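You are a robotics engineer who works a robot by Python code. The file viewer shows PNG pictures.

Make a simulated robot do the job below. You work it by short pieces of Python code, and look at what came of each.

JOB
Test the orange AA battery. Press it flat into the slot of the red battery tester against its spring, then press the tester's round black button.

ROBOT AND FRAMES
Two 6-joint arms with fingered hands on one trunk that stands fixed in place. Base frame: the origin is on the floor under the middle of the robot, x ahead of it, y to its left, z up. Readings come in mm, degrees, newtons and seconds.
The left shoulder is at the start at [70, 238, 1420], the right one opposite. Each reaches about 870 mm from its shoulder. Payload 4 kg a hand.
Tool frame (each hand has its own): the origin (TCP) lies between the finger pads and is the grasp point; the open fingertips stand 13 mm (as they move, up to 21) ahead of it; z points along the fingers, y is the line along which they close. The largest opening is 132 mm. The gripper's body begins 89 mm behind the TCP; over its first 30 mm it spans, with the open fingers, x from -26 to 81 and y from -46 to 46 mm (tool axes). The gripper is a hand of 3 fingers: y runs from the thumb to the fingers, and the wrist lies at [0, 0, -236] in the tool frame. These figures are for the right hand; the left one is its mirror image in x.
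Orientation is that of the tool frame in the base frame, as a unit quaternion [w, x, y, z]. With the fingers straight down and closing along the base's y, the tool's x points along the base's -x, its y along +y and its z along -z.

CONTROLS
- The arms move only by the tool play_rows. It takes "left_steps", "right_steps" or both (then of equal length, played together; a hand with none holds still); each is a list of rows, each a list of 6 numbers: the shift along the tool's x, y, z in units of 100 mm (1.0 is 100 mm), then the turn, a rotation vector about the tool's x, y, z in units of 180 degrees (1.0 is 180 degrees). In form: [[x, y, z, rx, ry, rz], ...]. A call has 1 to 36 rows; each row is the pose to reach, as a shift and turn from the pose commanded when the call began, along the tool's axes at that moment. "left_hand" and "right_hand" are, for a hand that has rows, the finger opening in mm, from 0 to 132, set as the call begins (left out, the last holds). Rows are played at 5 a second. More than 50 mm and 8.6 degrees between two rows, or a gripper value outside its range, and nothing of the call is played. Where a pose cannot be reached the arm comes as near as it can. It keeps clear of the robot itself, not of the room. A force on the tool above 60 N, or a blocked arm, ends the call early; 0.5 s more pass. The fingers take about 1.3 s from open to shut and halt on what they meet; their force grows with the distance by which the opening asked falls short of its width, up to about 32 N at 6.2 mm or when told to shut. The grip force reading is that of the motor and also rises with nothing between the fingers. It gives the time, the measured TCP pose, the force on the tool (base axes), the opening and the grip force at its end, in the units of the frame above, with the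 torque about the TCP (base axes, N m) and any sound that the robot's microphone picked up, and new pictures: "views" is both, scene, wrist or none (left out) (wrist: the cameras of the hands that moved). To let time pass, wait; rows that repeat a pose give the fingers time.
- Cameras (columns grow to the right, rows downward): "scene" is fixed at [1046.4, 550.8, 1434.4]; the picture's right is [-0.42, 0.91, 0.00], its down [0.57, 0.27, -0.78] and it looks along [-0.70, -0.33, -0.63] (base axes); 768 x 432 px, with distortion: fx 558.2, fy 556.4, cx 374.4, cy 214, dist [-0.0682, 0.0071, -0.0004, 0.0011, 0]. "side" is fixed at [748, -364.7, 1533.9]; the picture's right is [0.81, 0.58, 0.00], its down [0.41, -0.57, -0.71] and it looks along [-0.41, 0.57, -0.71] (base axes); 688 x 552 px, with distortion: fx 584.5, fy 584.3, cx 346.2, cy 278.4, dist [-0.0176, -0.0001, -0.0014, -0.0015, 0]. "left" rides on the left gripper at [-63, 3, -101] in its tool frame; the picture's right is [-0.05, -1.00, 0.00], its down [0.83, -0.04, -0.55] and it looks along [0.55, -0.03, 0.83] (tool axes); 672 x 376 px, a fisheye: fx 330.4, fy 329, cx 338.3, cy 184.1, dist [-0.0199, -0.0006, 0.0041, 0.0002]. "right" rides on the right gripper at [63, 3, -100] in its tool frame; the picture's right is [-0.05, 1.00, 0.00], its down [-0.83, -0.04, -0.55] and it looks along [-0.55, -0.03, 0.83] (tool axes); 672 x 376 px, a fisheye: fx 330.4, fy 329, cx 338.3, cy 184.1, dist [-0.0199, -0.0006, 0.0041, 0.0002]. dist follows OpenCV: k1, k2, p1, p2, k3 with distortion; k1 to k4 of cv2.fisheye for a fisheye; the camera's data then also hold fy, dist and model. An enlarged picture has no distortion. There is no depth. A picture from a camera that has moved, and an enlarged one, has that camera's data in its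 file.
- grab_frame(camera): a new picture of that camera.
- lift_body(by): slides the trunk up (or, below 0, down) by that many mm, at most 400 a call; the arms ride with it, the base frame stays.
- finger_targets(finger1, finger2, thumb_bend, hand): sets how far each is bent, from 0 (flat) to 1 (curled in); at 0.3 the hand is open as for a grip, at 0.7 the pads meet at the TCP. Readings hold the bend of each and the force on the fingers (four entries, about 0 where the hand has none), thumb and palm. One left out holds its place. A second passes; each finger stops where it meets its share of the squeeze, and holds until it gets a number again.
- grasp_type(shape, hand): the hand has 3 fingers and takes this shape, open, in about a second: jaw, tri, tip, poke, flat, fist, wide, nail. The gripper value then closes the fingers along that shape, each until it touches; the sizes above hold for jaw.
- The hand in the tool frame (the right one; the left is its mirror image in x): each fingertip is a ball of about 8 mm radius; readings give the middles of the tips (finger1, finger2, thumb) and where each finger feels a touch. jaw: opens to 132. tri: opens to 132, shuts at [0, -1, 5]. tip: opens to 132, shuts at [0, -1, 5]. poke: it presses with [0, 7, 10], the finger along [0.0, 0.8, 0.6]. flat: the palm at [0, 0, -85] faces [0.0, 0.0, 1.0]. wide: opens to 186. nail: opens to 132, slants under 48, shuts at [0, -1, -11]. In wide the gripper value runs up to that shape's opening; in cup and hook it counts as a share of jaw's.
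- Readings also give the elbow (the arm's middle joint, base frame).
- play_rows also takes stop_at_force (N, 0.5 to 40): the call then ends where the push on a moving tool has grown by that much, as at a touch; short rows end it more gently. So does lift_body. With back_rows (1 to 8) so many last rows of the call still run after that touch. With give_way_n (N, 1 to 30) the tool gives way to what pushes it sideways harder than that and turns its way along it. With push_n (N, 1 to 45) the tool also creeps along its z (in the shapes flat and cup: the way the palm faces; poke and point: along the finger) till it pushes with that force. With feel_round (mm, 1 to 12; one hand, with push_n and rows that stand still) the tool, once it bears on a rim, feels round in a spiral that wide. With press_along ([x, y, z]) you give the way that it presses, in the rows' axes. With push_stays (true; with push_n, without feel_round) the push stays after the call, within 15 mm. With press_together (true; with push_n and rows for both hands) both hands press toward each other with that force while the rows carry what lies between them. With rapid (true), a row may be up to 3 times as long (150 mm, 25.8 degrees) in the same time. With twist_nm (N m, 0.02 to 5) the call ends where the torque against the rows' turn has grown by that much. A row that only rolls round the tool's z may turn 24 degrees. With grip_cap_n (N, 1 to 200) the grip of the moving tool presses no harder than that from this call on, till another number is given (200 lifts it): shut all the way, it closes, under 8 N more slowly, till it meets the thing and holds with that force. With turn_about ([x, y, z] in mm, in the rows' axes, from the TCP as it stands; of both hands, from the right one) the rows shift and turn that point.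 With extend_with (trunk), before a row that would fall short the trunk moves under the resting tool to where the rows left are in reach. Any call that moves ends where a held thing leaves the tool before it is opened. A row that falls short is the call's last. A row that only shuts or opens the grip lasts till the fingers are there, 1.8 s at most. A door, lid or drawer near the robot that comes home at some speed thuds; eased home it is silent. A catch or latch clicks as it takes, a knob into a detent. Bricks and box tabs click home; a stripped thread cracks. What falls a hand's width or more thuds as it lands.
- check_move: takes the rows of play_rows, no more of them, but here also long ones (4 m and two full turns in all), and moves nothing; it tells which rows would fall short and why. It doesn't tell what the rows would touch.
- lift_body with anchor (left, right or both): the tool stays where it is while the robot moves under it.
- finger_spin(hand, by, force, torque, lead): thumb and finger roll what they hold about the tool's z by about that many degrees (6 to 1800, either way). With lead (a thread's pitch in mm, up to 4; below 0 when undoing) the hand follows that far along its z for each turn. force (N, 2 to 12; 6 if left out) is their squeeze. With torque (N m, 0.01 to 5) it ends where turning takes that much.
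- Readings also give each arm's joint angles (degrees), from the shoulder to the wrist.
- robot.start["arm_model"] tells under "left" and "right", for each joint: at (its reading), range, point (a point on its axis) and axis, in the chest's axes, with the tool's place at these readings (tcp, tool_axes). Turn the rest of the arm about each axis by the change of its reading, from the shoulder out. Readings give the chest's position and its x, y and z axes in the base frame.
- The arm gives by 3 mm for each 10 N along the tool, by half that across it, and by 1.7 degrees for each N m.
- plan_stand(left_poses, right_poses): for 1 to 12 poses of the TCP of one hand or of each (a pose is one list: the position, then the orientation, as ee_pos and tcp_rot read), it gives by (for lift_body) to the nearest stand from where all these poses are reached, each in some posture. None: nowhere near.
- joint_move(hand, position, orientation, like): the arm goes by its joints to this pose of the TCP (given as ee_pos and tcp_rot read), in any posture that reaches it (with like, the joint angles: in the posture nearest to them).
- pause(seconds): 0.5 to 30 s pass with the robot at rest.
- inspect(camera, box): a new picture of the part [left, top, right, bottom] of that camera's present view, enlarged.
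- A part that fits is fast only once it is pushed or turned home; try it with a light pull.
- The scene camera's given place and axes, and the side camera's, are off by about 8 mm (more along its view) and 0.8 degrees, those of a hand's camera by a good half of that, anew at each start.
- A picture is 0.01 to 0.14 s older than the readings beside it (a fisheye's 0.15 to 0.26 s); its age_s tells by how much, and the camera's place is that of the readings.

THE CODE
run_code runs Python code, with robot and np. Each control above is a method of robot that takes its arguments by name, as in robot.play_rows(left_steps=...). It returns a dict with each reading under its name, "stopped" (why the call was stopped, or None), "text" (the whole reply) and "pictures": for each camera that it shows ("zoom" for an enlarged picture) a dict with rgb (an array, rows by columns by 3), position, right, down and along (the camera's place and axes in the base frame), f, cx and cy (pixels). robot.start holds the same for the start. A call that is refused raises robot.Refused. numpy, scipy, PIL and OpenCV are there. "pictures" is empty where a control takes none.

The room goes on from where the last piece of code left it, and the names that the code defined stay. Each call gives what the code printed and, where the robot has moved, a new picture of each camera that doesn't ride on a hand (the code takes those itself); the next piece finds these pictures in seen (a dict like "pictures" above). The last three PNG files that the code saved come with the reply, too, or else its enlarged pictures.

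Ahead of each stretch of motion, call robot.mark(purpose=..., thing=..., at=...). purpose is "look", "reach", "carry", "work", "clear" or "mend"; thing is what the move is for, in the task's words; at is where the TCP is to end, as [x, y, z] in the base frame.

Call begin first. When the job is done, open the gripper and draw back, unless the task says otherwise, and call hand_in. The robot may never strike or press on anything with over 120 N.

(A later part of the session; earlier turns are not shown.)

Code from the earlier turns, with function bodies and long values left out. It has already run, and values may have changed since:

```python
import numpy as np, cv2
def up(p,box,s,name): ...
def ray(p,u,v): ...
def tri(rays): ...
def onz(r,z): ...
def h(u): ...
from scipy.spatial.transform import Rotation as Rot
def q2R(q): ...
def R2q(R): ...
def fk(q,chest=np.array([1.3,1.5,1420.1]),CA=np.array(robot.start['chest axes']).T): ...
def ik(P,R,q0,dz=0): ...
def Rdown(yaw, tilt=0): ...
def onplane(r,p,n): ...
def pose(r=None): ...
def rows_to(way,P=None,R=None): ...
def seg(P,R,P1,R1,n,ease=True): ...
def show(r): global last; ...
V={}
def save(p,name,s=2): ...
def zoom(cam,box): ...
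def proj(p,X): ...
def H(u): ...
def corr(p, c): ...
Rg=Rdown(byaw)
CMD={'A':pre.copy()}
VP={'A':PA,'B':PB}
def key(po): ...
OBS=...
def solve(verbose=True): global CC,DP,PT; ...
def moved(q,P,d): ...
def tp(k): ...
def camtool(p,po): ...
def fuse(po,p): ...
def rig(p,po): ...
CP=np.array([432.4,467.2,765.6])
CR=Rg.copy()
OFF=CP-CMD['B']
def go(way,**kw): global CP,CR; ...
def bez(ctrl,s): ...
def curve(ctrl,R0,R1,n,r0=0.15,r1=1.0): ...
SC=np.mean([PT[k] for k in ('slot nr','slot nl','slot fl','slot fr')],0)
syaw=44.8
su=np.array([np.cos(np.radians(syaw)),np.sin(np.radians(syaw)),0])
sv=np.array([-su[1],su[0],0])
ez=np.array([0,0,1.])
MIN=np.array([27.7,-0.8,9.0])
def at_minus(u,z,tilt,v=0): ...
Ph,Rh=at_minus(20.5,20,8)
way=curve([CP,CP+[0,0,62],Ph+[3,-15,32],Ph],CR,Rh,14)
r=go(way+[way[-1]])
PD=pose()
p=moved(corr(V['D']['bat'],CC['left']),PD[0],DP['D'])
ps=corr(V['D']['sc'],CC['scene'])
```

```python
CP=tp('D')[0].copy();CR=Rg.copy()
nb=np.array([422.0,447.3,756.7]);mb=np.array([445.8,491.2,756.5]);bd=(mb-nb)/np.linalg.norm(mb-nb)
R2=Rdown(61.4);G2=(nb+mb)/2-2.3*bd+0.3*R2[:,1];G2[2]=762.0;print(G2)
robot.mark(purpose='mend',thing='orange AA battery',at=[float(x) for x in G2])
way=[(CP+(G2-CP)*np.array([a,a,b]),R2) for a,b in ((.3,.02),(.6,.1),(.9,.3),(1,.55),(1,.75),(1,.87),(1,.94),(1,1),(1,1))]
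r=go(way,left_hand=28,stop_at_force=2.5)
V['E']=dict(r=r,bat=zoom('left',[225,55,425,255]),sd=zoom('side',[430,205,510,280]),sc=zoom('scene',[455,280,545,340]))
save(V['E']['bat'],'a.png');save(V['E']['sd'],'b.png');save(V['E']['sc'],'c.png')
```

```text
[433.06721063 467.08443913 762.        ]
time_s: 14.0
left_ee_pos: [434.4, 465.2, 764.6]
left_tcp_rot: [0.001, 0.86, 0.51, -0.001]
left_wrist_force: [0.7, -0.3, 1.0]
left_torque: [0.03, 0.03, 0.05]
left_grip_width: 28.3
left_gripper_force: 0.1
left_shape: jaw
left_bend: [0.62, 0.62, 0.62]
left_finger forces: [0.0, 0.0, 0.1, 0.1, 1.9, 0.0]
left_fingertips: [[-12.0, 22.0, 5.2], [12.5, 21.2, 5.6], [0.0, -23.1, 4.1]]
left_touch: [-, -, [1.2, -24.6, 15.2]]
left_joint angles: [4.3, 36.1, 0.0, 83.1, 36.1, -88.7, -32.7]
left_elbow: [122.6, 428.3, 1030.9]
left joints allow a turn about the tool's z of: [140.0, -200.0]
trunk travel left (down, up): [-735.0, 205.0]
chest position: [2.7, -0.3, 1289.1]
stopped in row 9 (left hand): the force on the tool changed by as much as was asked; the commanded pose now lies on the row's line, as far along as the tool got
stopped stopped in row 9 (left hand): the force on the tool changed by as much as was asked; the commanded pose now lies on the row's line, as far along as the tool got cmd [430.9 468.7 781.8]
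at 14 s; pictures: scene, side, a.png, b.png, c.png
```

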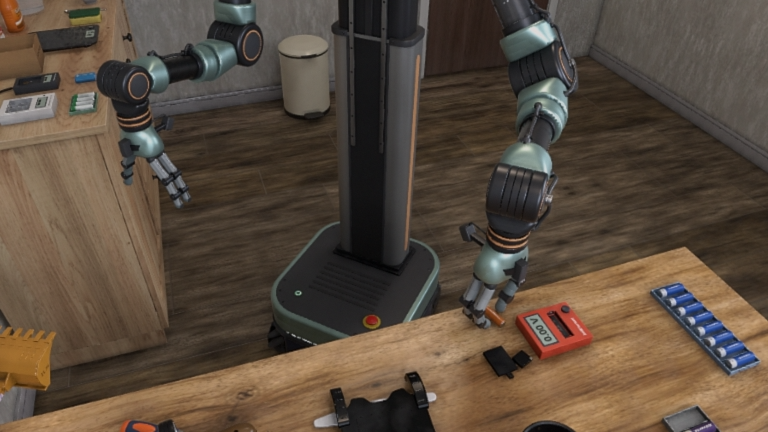

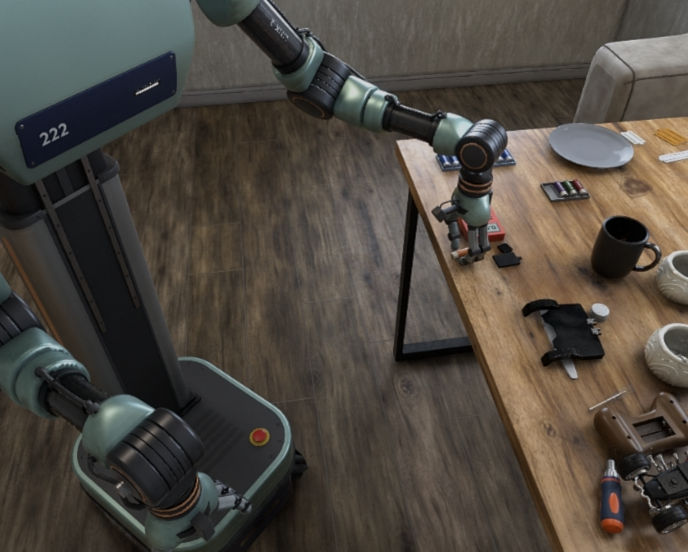

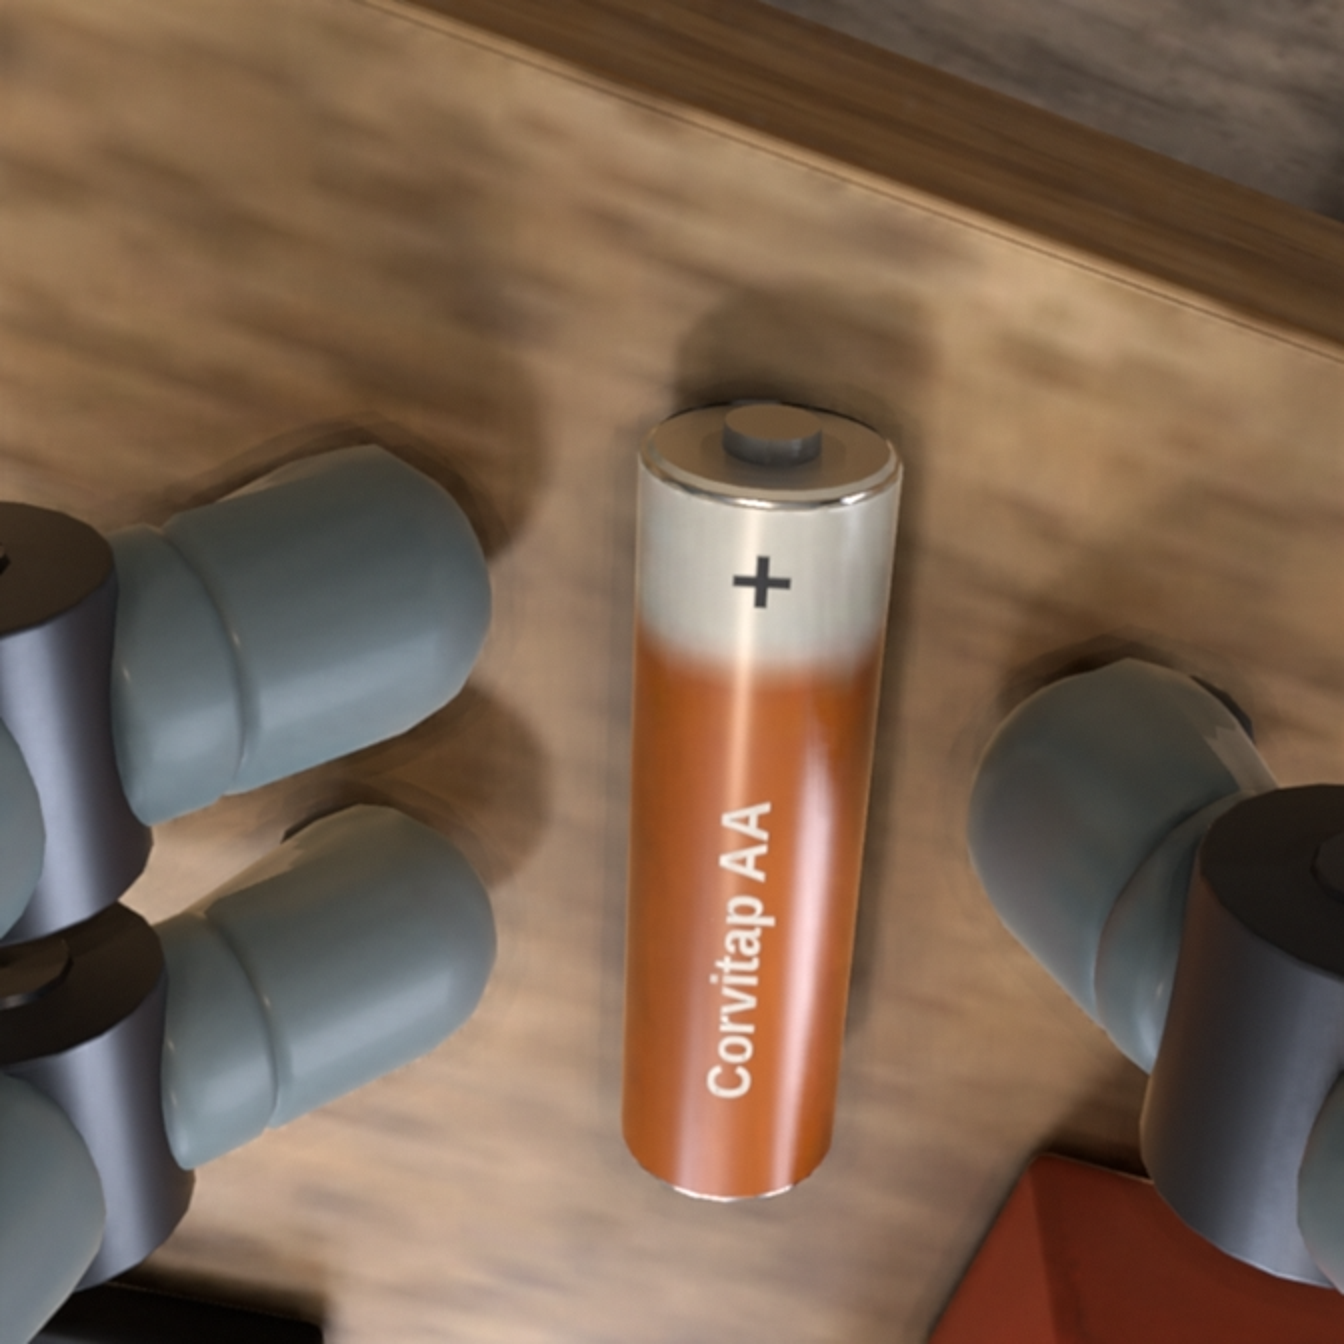

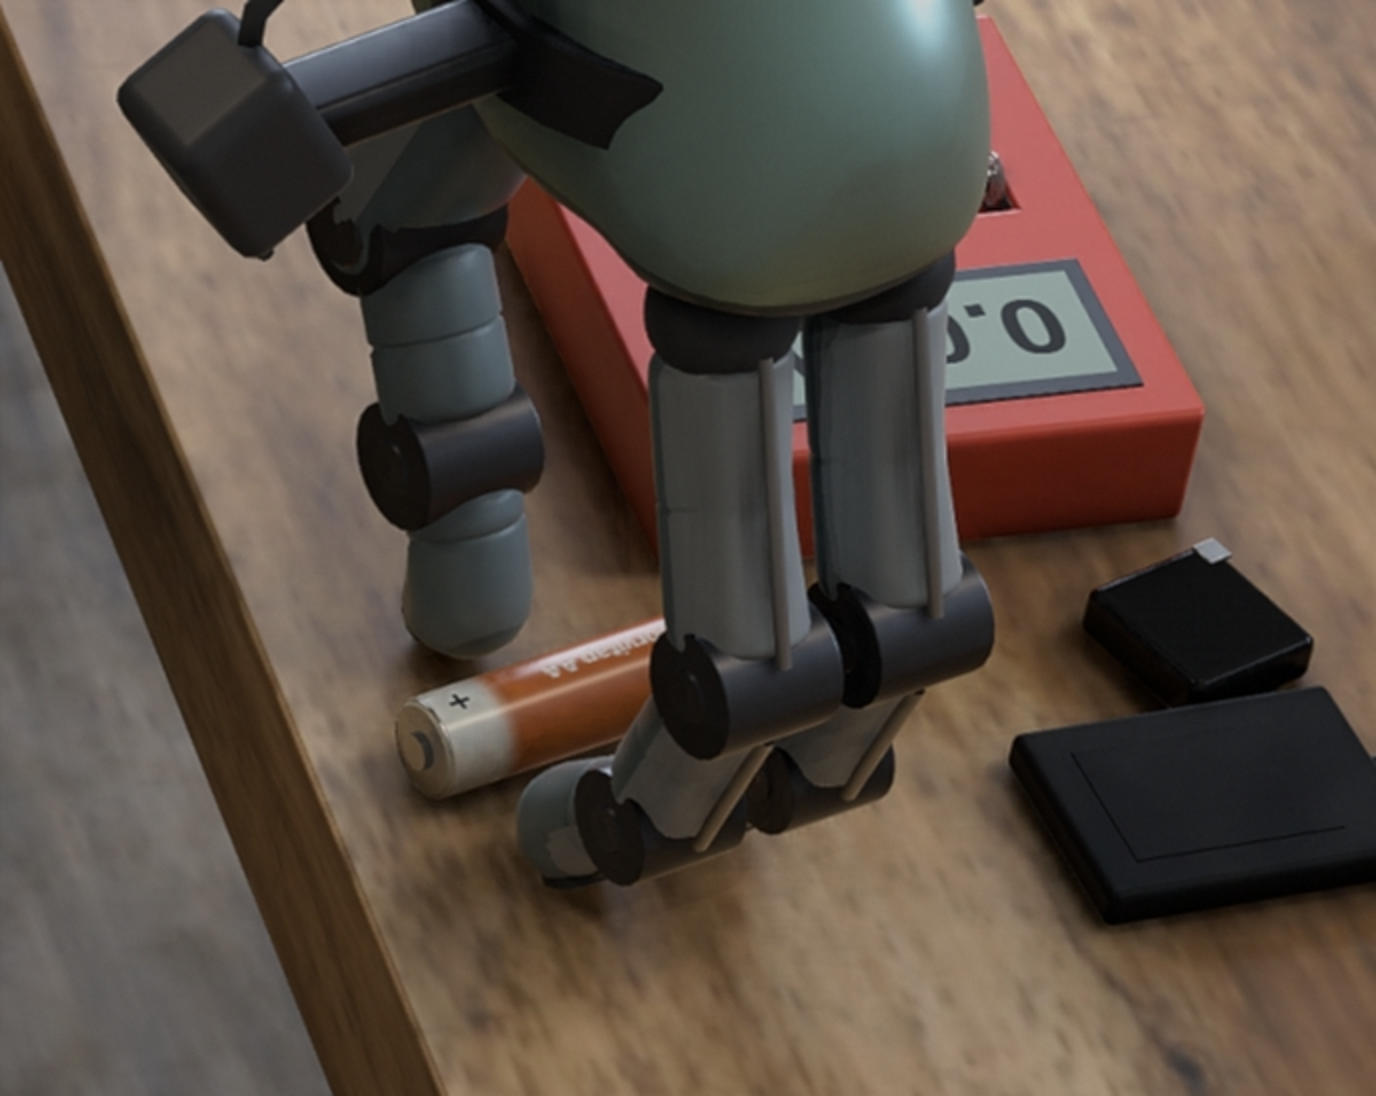

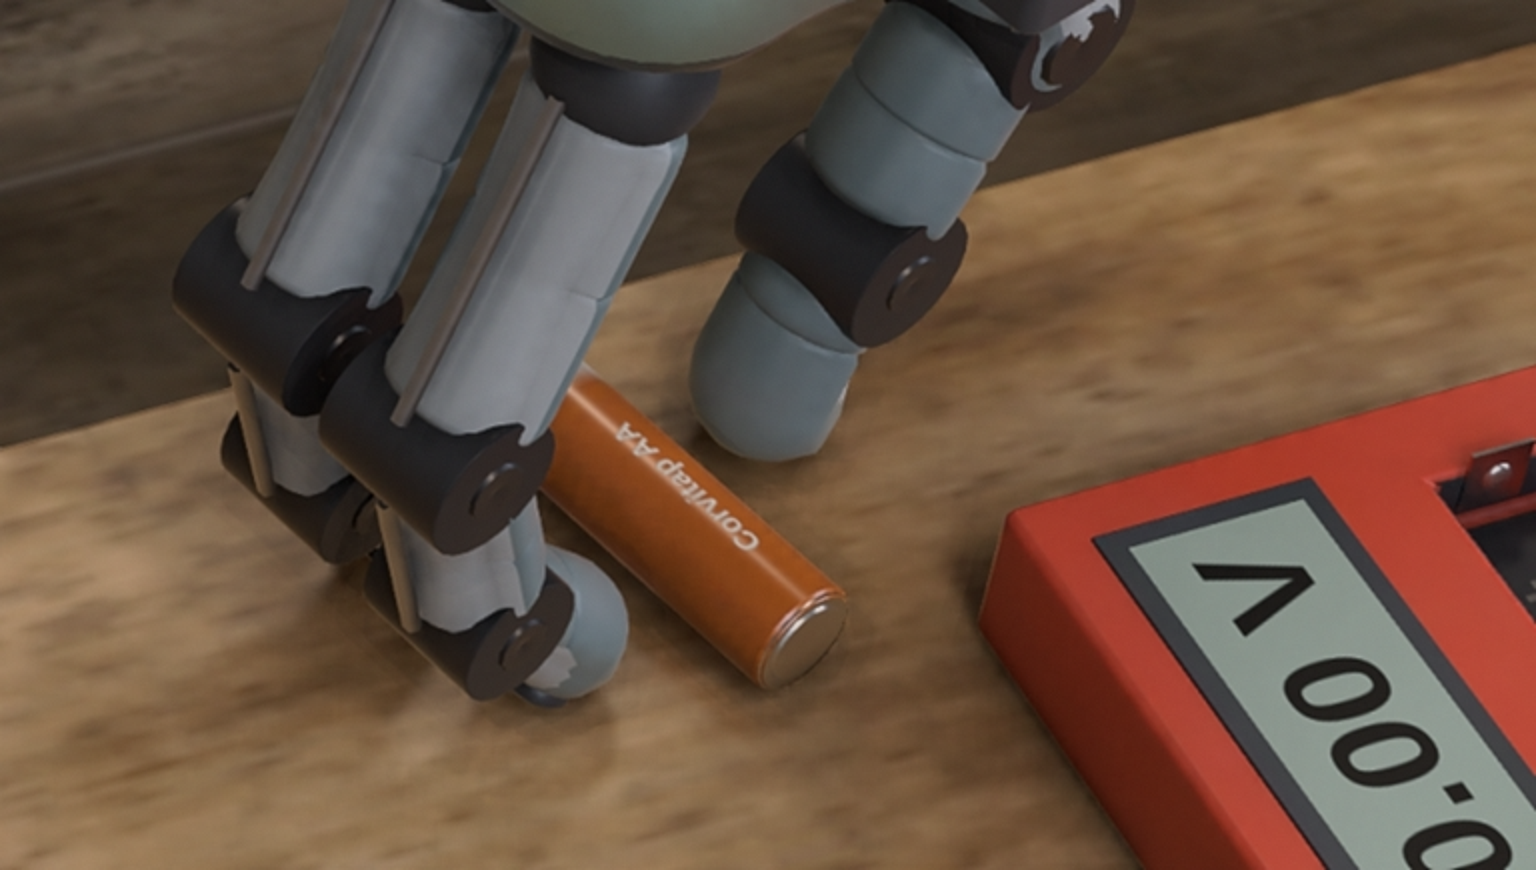

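```python
r=robot.play_rows(left_steps=[[0,-0.008,0,0,0,0]]*4,left_hand=0,grip_cap_n=8,push_n=3);show(r)
V['F']=dict(r=r,bat=zoom('left',[225,55,425,255]),sd=zoom('side',[430,205,510,280]),sc=zoom('scene',[455,280,545,340]))
save(V['F']['bat'],'a.png');save(V['F']['sd'],'b.png');save(V['F']['sc'],'c.png')
```

```text
time_s: 15.9
left_ee_pos: [432.1, 467.4, 764.7]
left_tcp_rot: [0.002, 0.86, 0.51, 0.0]
left_wrist_force: [-0.5, 0.2, 3.5]
left_mean force: [-0.31, -0.01, 2.59]
left_torque: [0.01, 0.03, 0.0]
left_grip_width: 10.3
left_gripper_force: 8.2
left_shape: jaw
left_bend: [0.66, 0.66, 0.68]
left_finger forces: [4.3, 3.3, 0.1, 0.0, 8.3, 0.0]
left_fingertips: [[-11.6, 14.9, 5.3], [11.3, 14.5, 4.8], [0.1, -13.0, 4.6]]
left_touch: [[-10.7, 8.6, 7.3], [12.0, 8.3, 6.2], [-0.2, -7.4, 6.5]]
left_joint angles: [4.2, 36.3, 0.0, 83.2, 36.3, -88.5, -32.7]
left_elbow: [119.3, 429.5, 1035.0]
left joints allow a turn about the tool's z of: [140.0, -200.0]
trunk travel left (down, up): [-735.0, 205.0]
chest position: [1.7, 0.7, 1289.7]
at 16 s; pictures: scene, side, a.png, b.png, c.png
```

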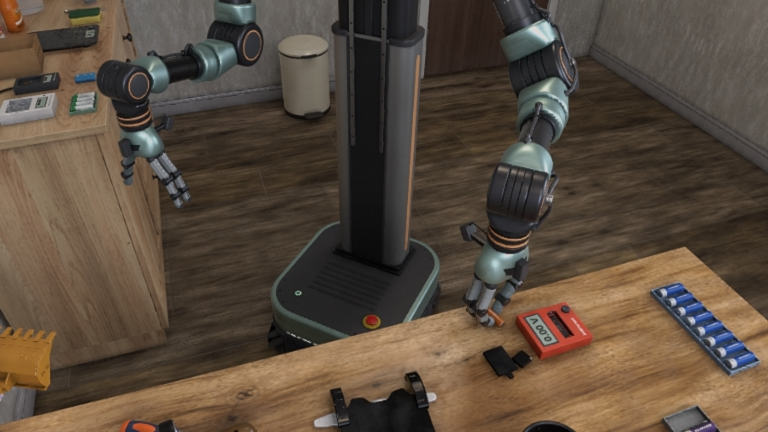

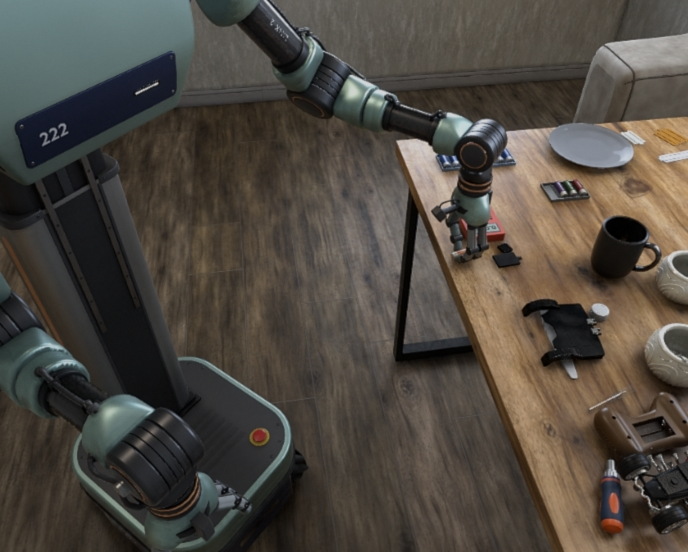

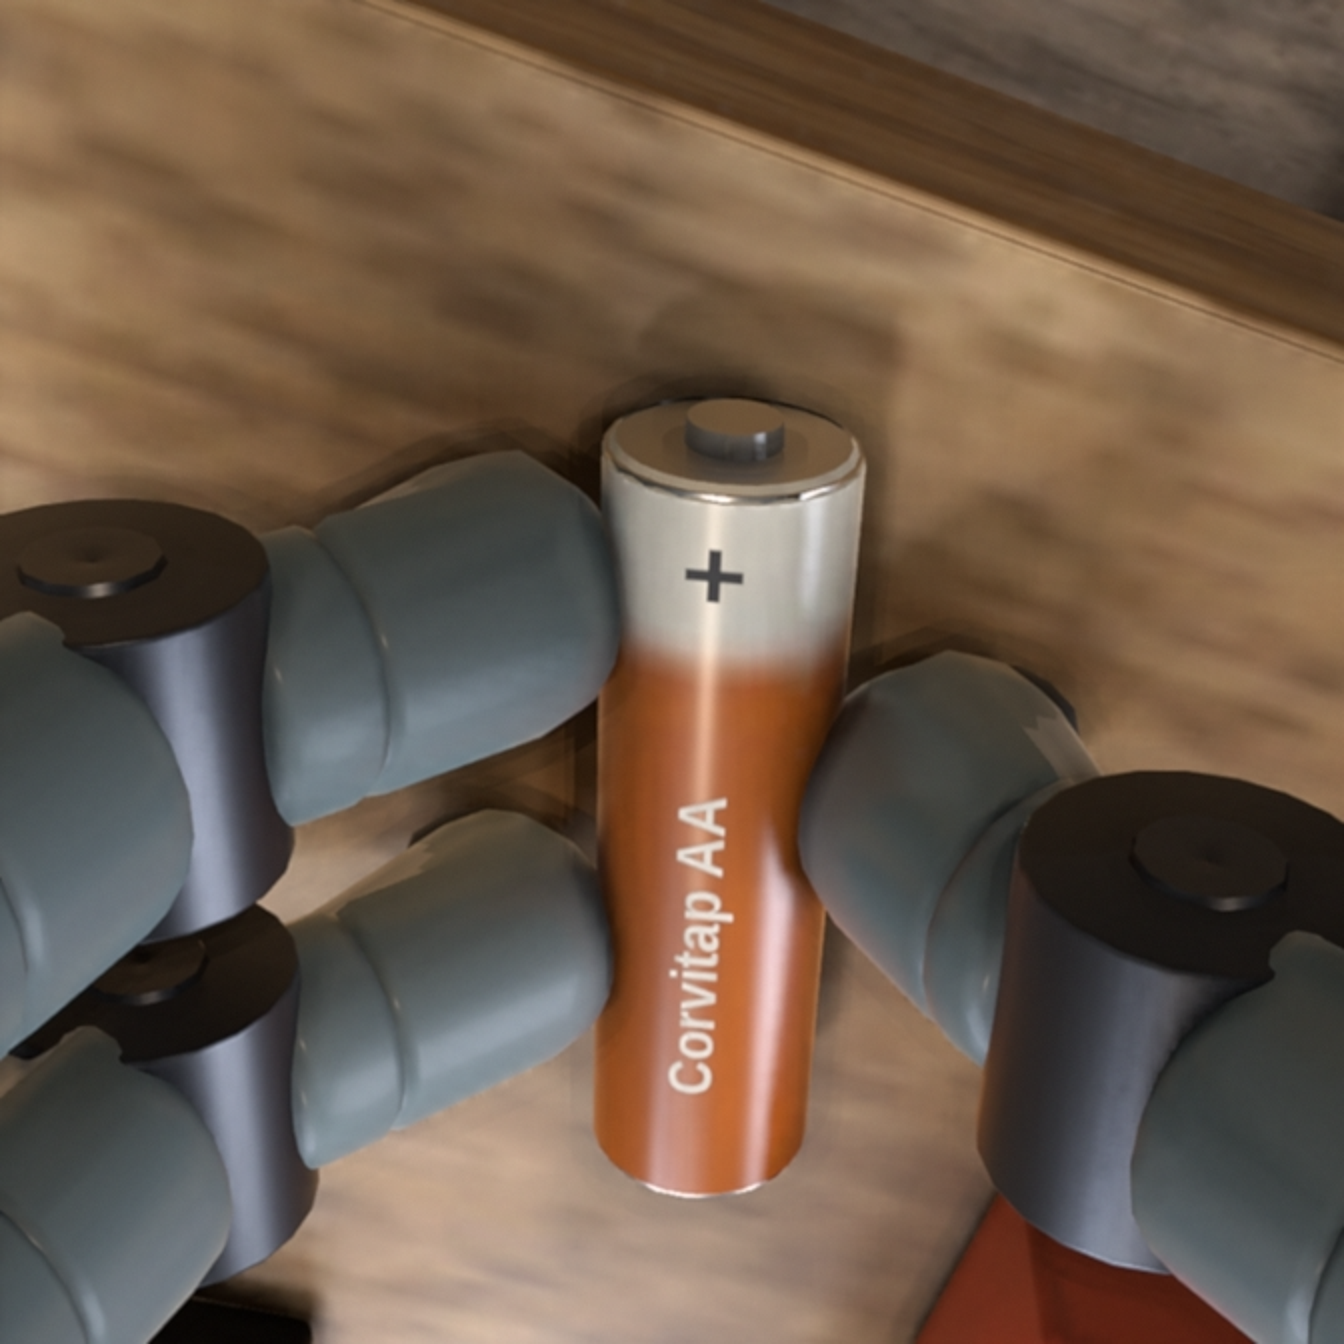

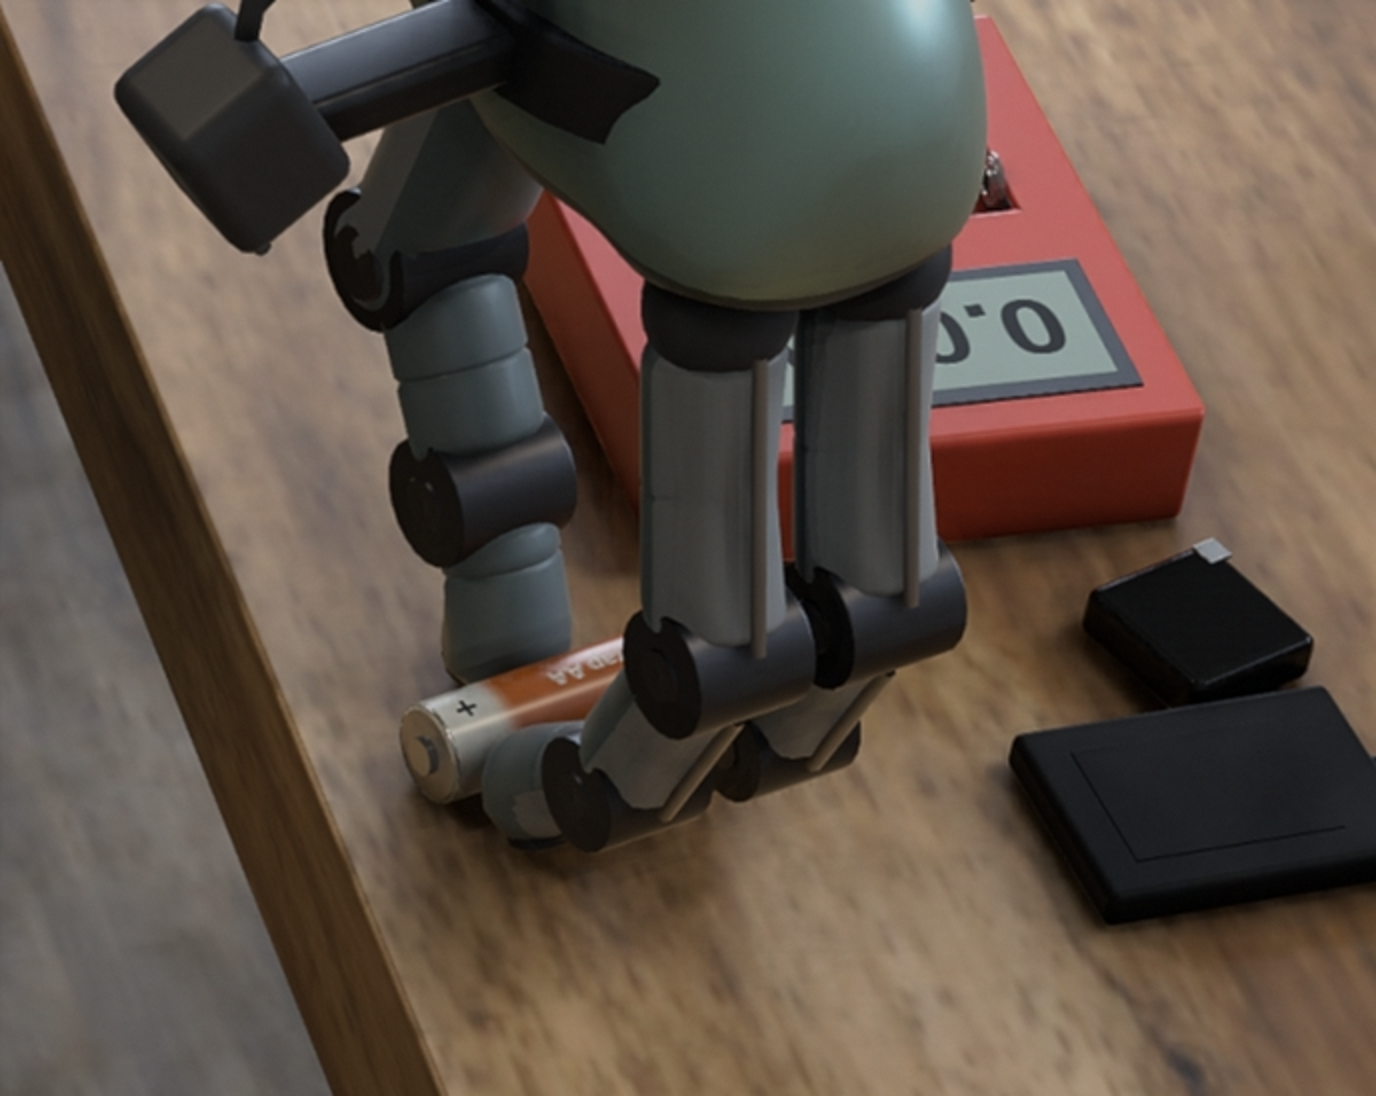

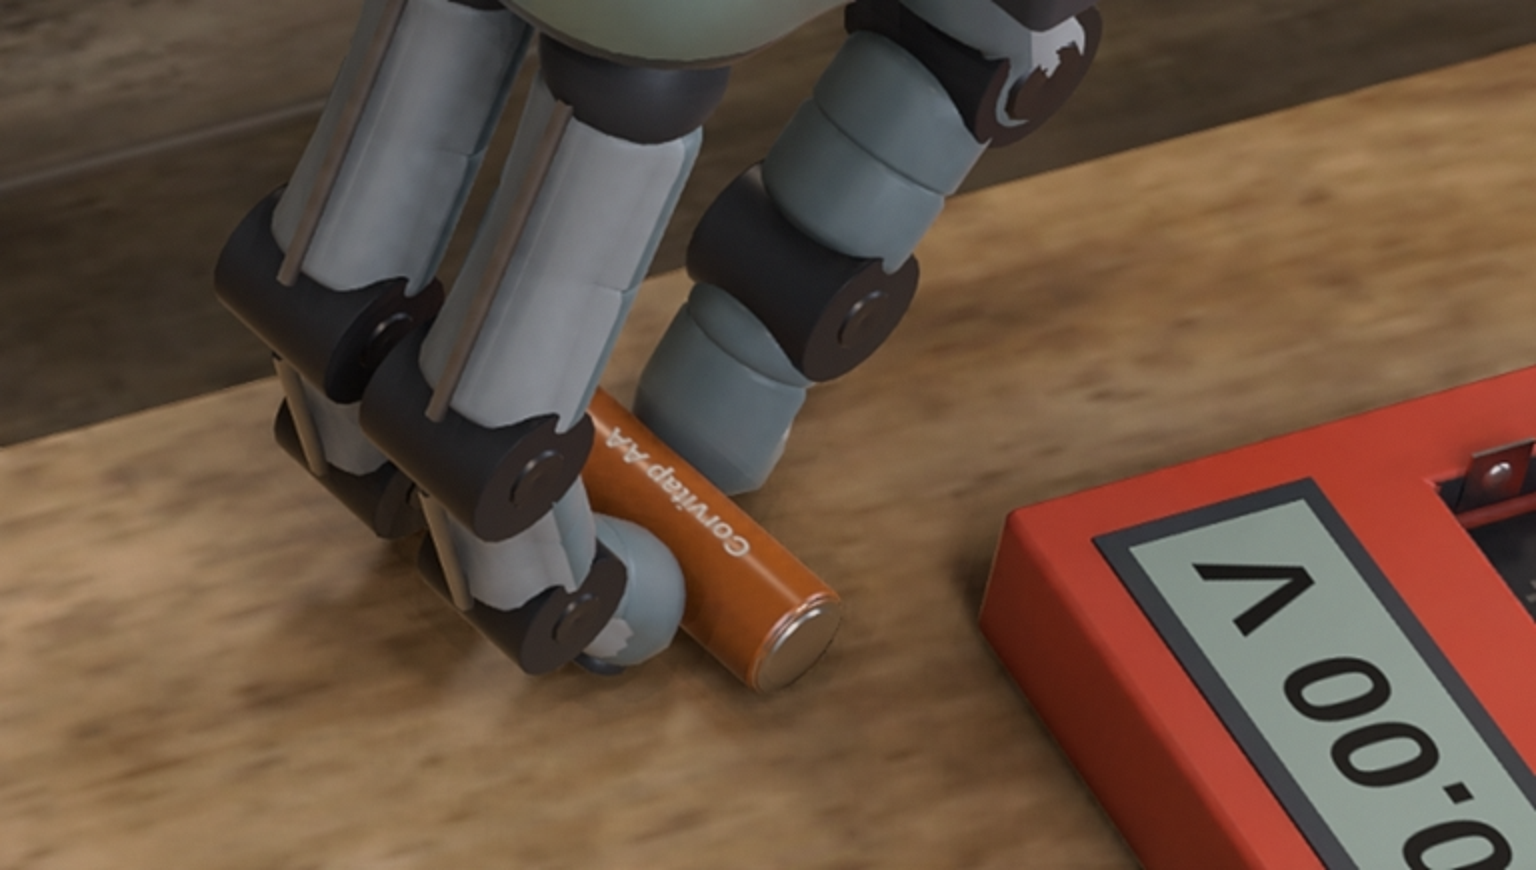

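```python
robot.mark(purpose='carry',thing='orange AA battery',at=[414,572,783])
r=robot.play_rows(left_steps=[[0,0,-z/100,0,0,0] for z in (2,5,8,8)]);show(r);print(r['stopped'])
V['G']=dict(r=r,bat=zoom('left',[225,55,425,255]),sd=zoom('side',[430,205,510,280]),sc=zoom('scene',[455,280,545,340]))
save(V['G']['bat'],'a.png');save(V['G']['sd'],'b.png');save(V['G']['sc'],'c.png')
```

```text
time_s: 16.9
left_ee_pos: [433.3, 466.0, 770.6]
left_tcp_rot: [0.002, 0.86, 0.51, -0.001]
left_wrist_force: [0.8, -1.3, -0.7]
left_torque: [0.03, 0.0, 0.01]
left_grip_width: 10.1
left_gripper_force: 8.4
left_shape: jaw
left_bend: [0.66, 0.66, 0.68]
left_finger forces: [3.5, 3.2, 0.0, 0.1, 6.7, 0.0]
left_fingertips: [[-11.6, 14.9, 5.3], [11.3, 14.5, 4.8], [0.1, -13.0, 4.6]]
left_touch: [[-10.8, 7.8, 6.4], [12.1, 8.0, 6.3], [-0.4, -6.0, 5.4]]
left_joint angles: [4.1, 36.9, 0.0, 84.5, 36.9, -89.5, -32.0]
left_elbow: [118.8, 428.1, 1035.7]
left joints allow a turn about the tool's z of: [140.0, -200.0]
trunk travel left (down, up): [-735.0, 205.0]
chest position: [2.1, 1.1, 1289.6]
None
at 17 s; pictures: scene, side, a.png, b.png, c.png
```

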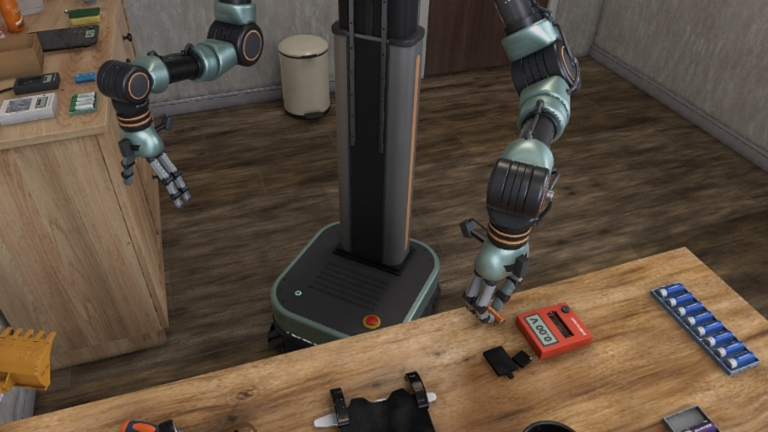

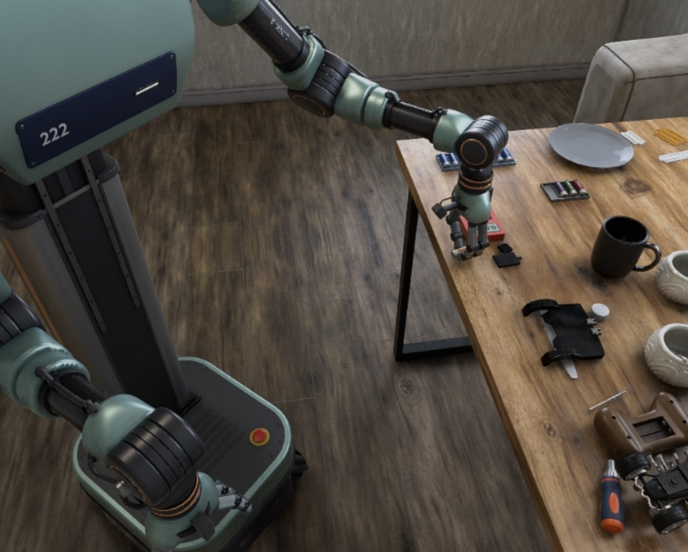

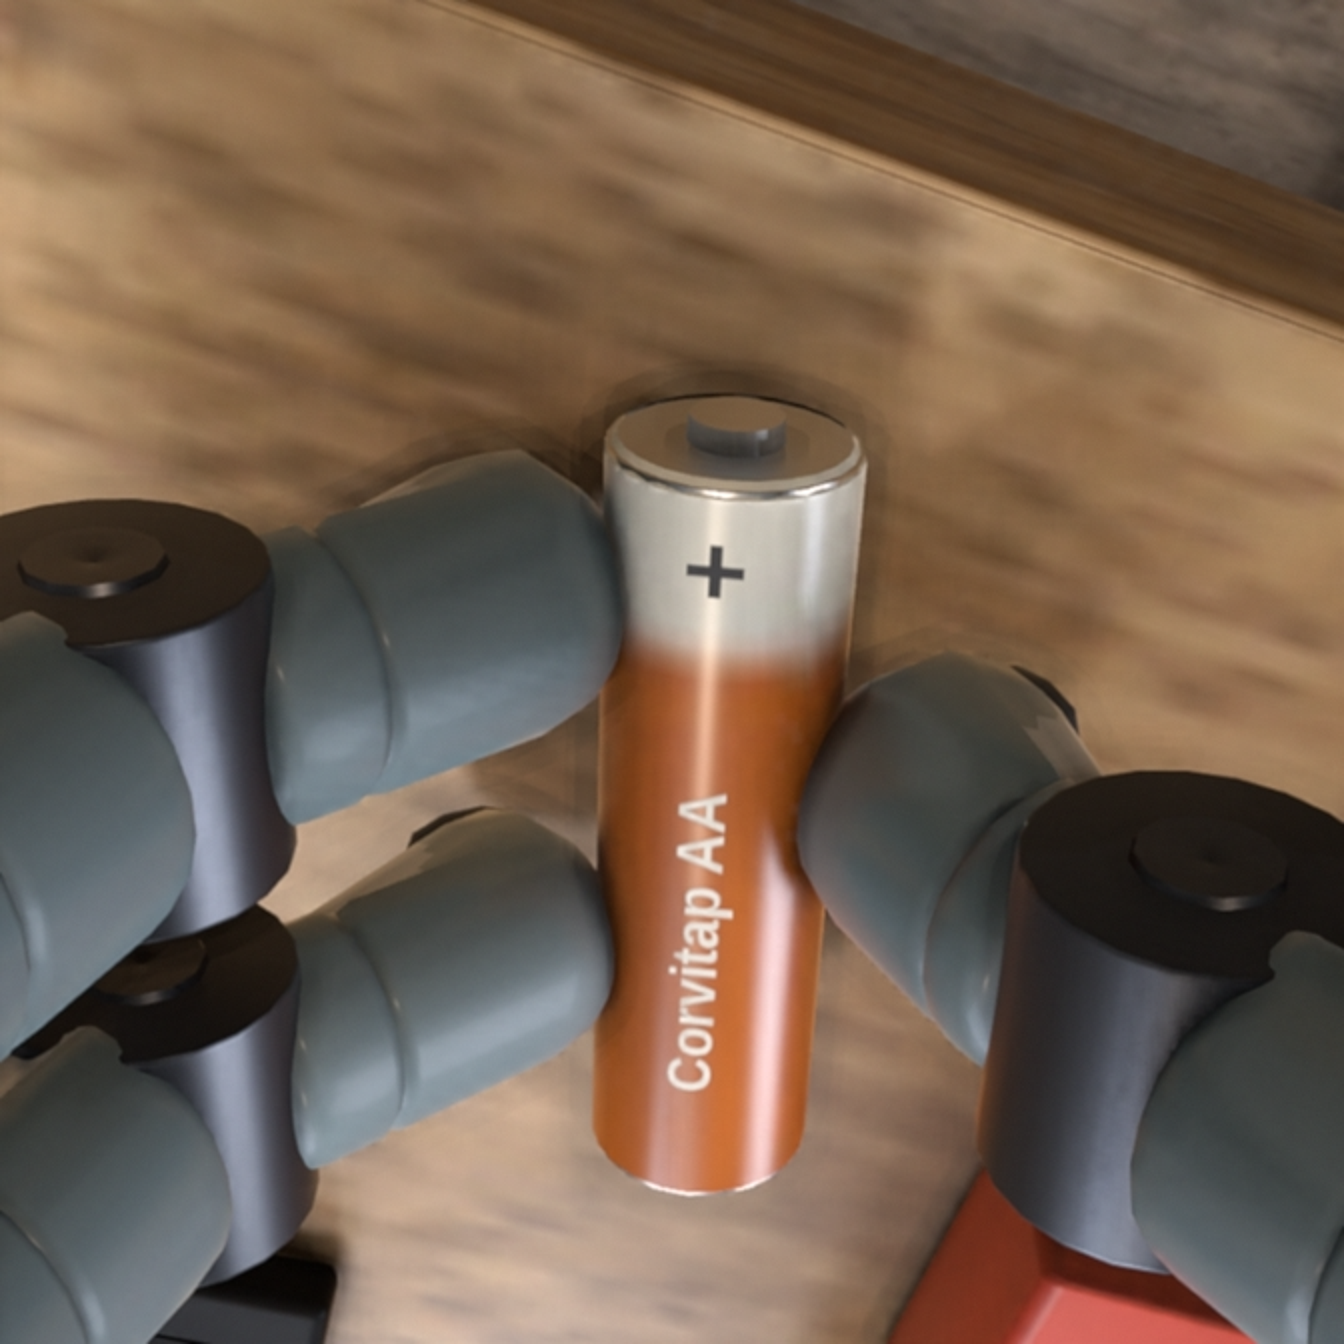

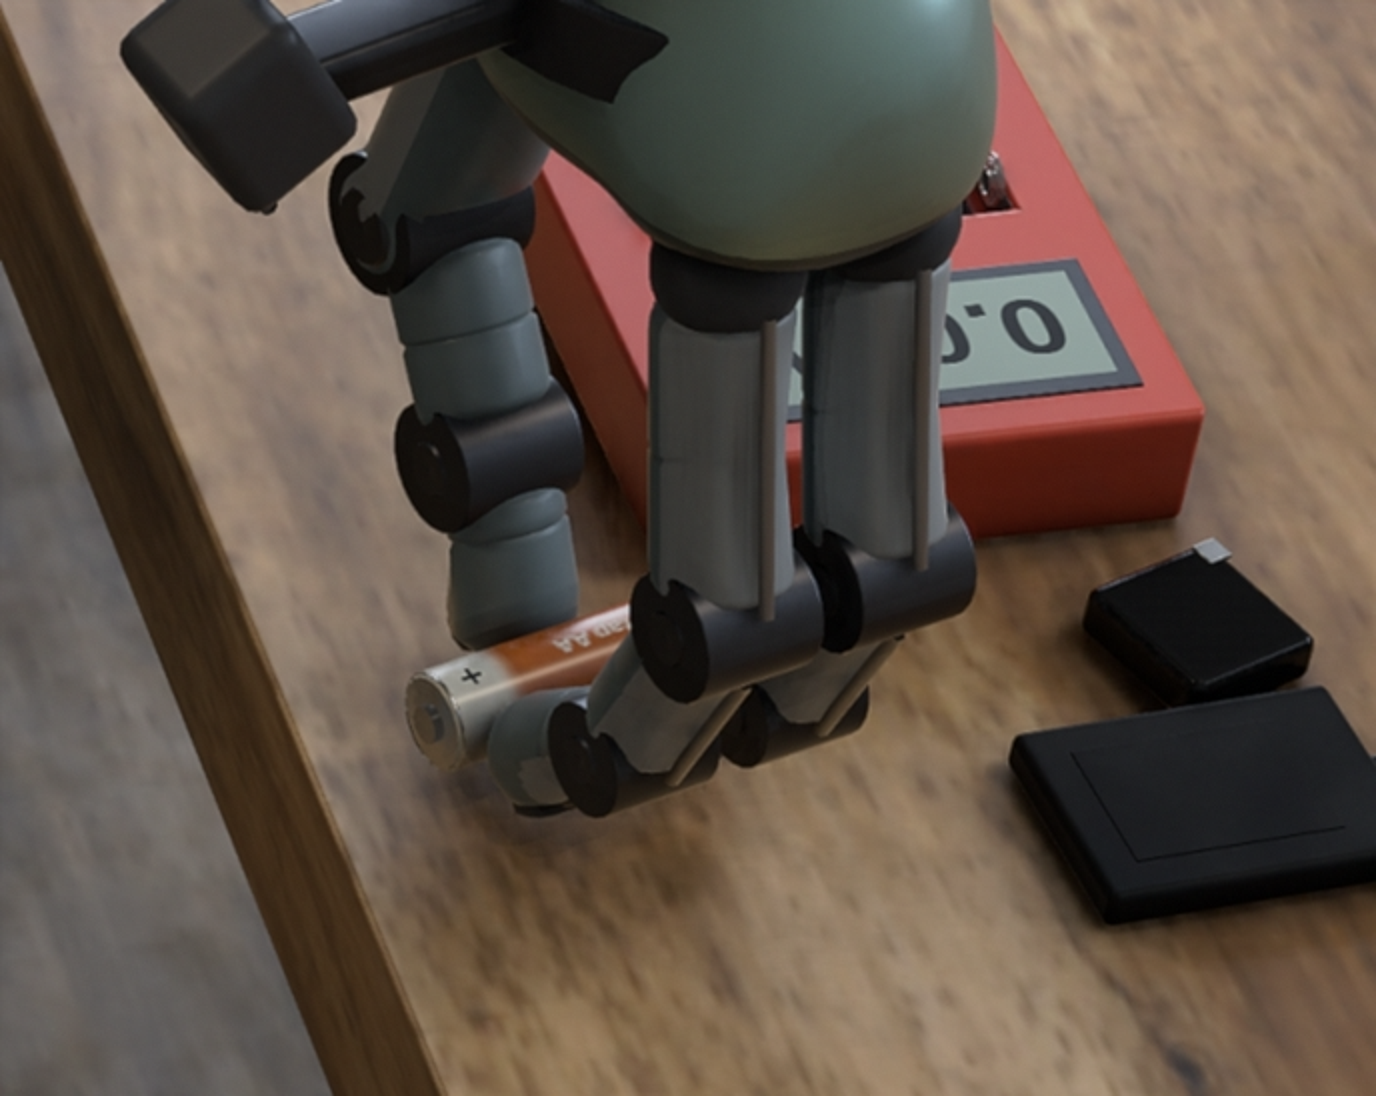

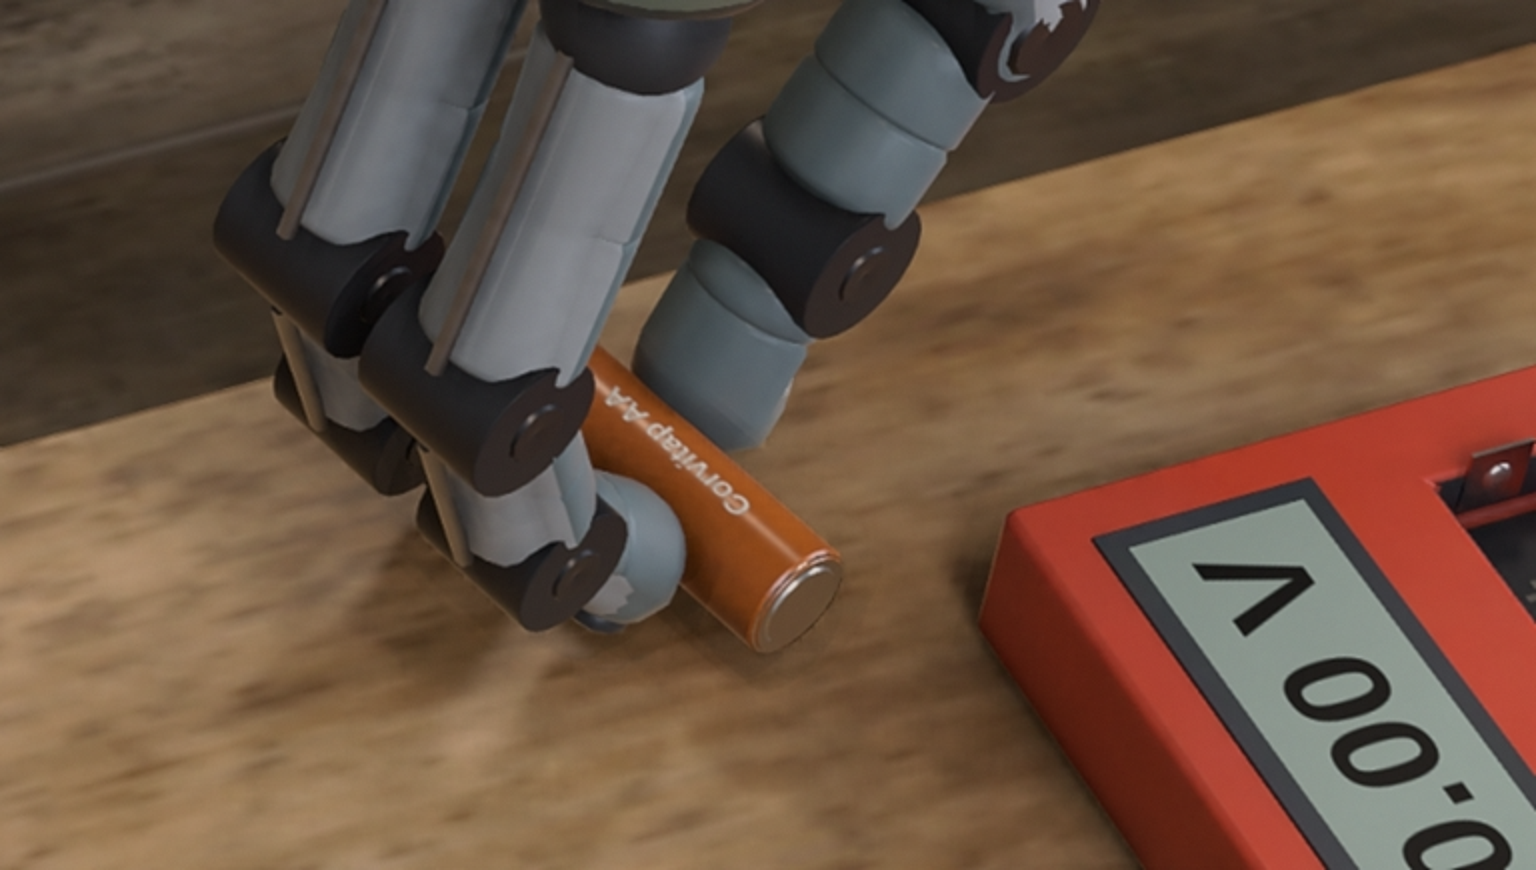

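```python
r=robot.pause(seconds=1.0);show(r)
V['H']=dict(r=r,bat=zoom('left',[225,55,425,255]))
def track(p,q,c,w=22,s=25):
    a=cv2.cvtColor(np.asarray(p['rgb']).astype('uint8'),cv2.COLOR_RGB2GRAY).astype('float32');b=cv2.cvtColor(np.asarray(q['rgb']).astype('uint8'),cv2.COLOR_RGB2GRAY).astype('float32')
    x,y=int(c[0]/2),int(c[1]/2);t=a[y-w:y+w,x-w:x+w];m=cv2.matchTemplate(b[y-w-s:y+w+s,x-w-s:x+w+s],t,cv2.TM_CCOEFF_NORMED)
    j,i=np.unravel_index(m.argmax(),m.shape)
    sub=lambda l,c,r:0.5*(l-r)/(l-2*c+r)
    return (2*np.array([i-s+sub(*m[j,i-1:i+2]),j-s+sub(*m[j-1:j+2,i])])).round(1),round(float(m.max()),2)
for a,b in (('F','G'),('G','H')):
    print(a,b,[track(V[a]['bat'],V[b]['bat'],c) for c in ((715,574),(700,830),(692,1060),(1210,860),(92,560))])
```

```text
time_s: 17.9
left_ee_pos: [433.1, 466.2, 770.6]
left_tcp_rot: [0.002, 0.86, 0.51, 0.0]
left_wrist_force: [0.1, 0.3, -0.1]
left_mean force: [0.07, -0.13, -0.21]
left_torque: [0.0, 0.0, 0.0]
left_grip_width: 10.1
left_gripper_force: 8.4
left_shape: jaw
left_bend: [0.66, 0.66, 0.68]
left_finger forces: [3.5, 3.0, 0.1, 0.1, 6.7, 0.0]
left_fingertips: [[-11.6, 14.9, 5.3], [11.3, 14.5, 4.8], [0.1, -13.0, 4.6]]
left_touch: [[-10.4, 8.0, 6.3], [12.3, 8.2, 5.9], [0.1, -5.2, 4.2]]
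left_joint angles: [4.0, 36.9, 0.0, 84.5, 36.9, -89.5, -32.0]
left_elbow: [118.8, 428.1, 1035.7]
trunk travel left (down, up): [-735.0, 205.0]
chest position: [2.1, 1.1, 1289.7]
Traceback (most recent call last):
  File "code22", line 11, in <module>
    print(a,b,[track(V[a]['bat'],V[b]['bat'],c) for c in ((715,574),(700,830),(692,1060),(1210,860),(92,560))])
               ~~~~~^^^^^^^^^^^^^^^^^^^^^^^^^^^
  File "code22", line 6, in track
    x,y=int(c[0]/2),int(c[1]/2);t=a[y-w:y+w,x-w:x+w];m=cv2.matchTemplate(b[y-w-s:y+w+s,x-w-s:x+w+s],t,cv2.TM_CCOEFF_NORMED)
                                                       ~~~~~~~~~~~~~~~~~^^^^^^^^^^^^^^^^^^^^^^^^^^^^^^^^^^^^^^^^^^^^^^^^^^^
cv2.error: OpenCV(4.12.0) /io/opencv/modules/imgproc/src/templmatch.cpp:1179: error: (-215:Assertion failed) _img.size().height <= _templ.size().height && _img.size().width <= _templ.size().width in function 'matchTemplate'
at 18 s; pictures: scene, side, 054_zoom.png
```

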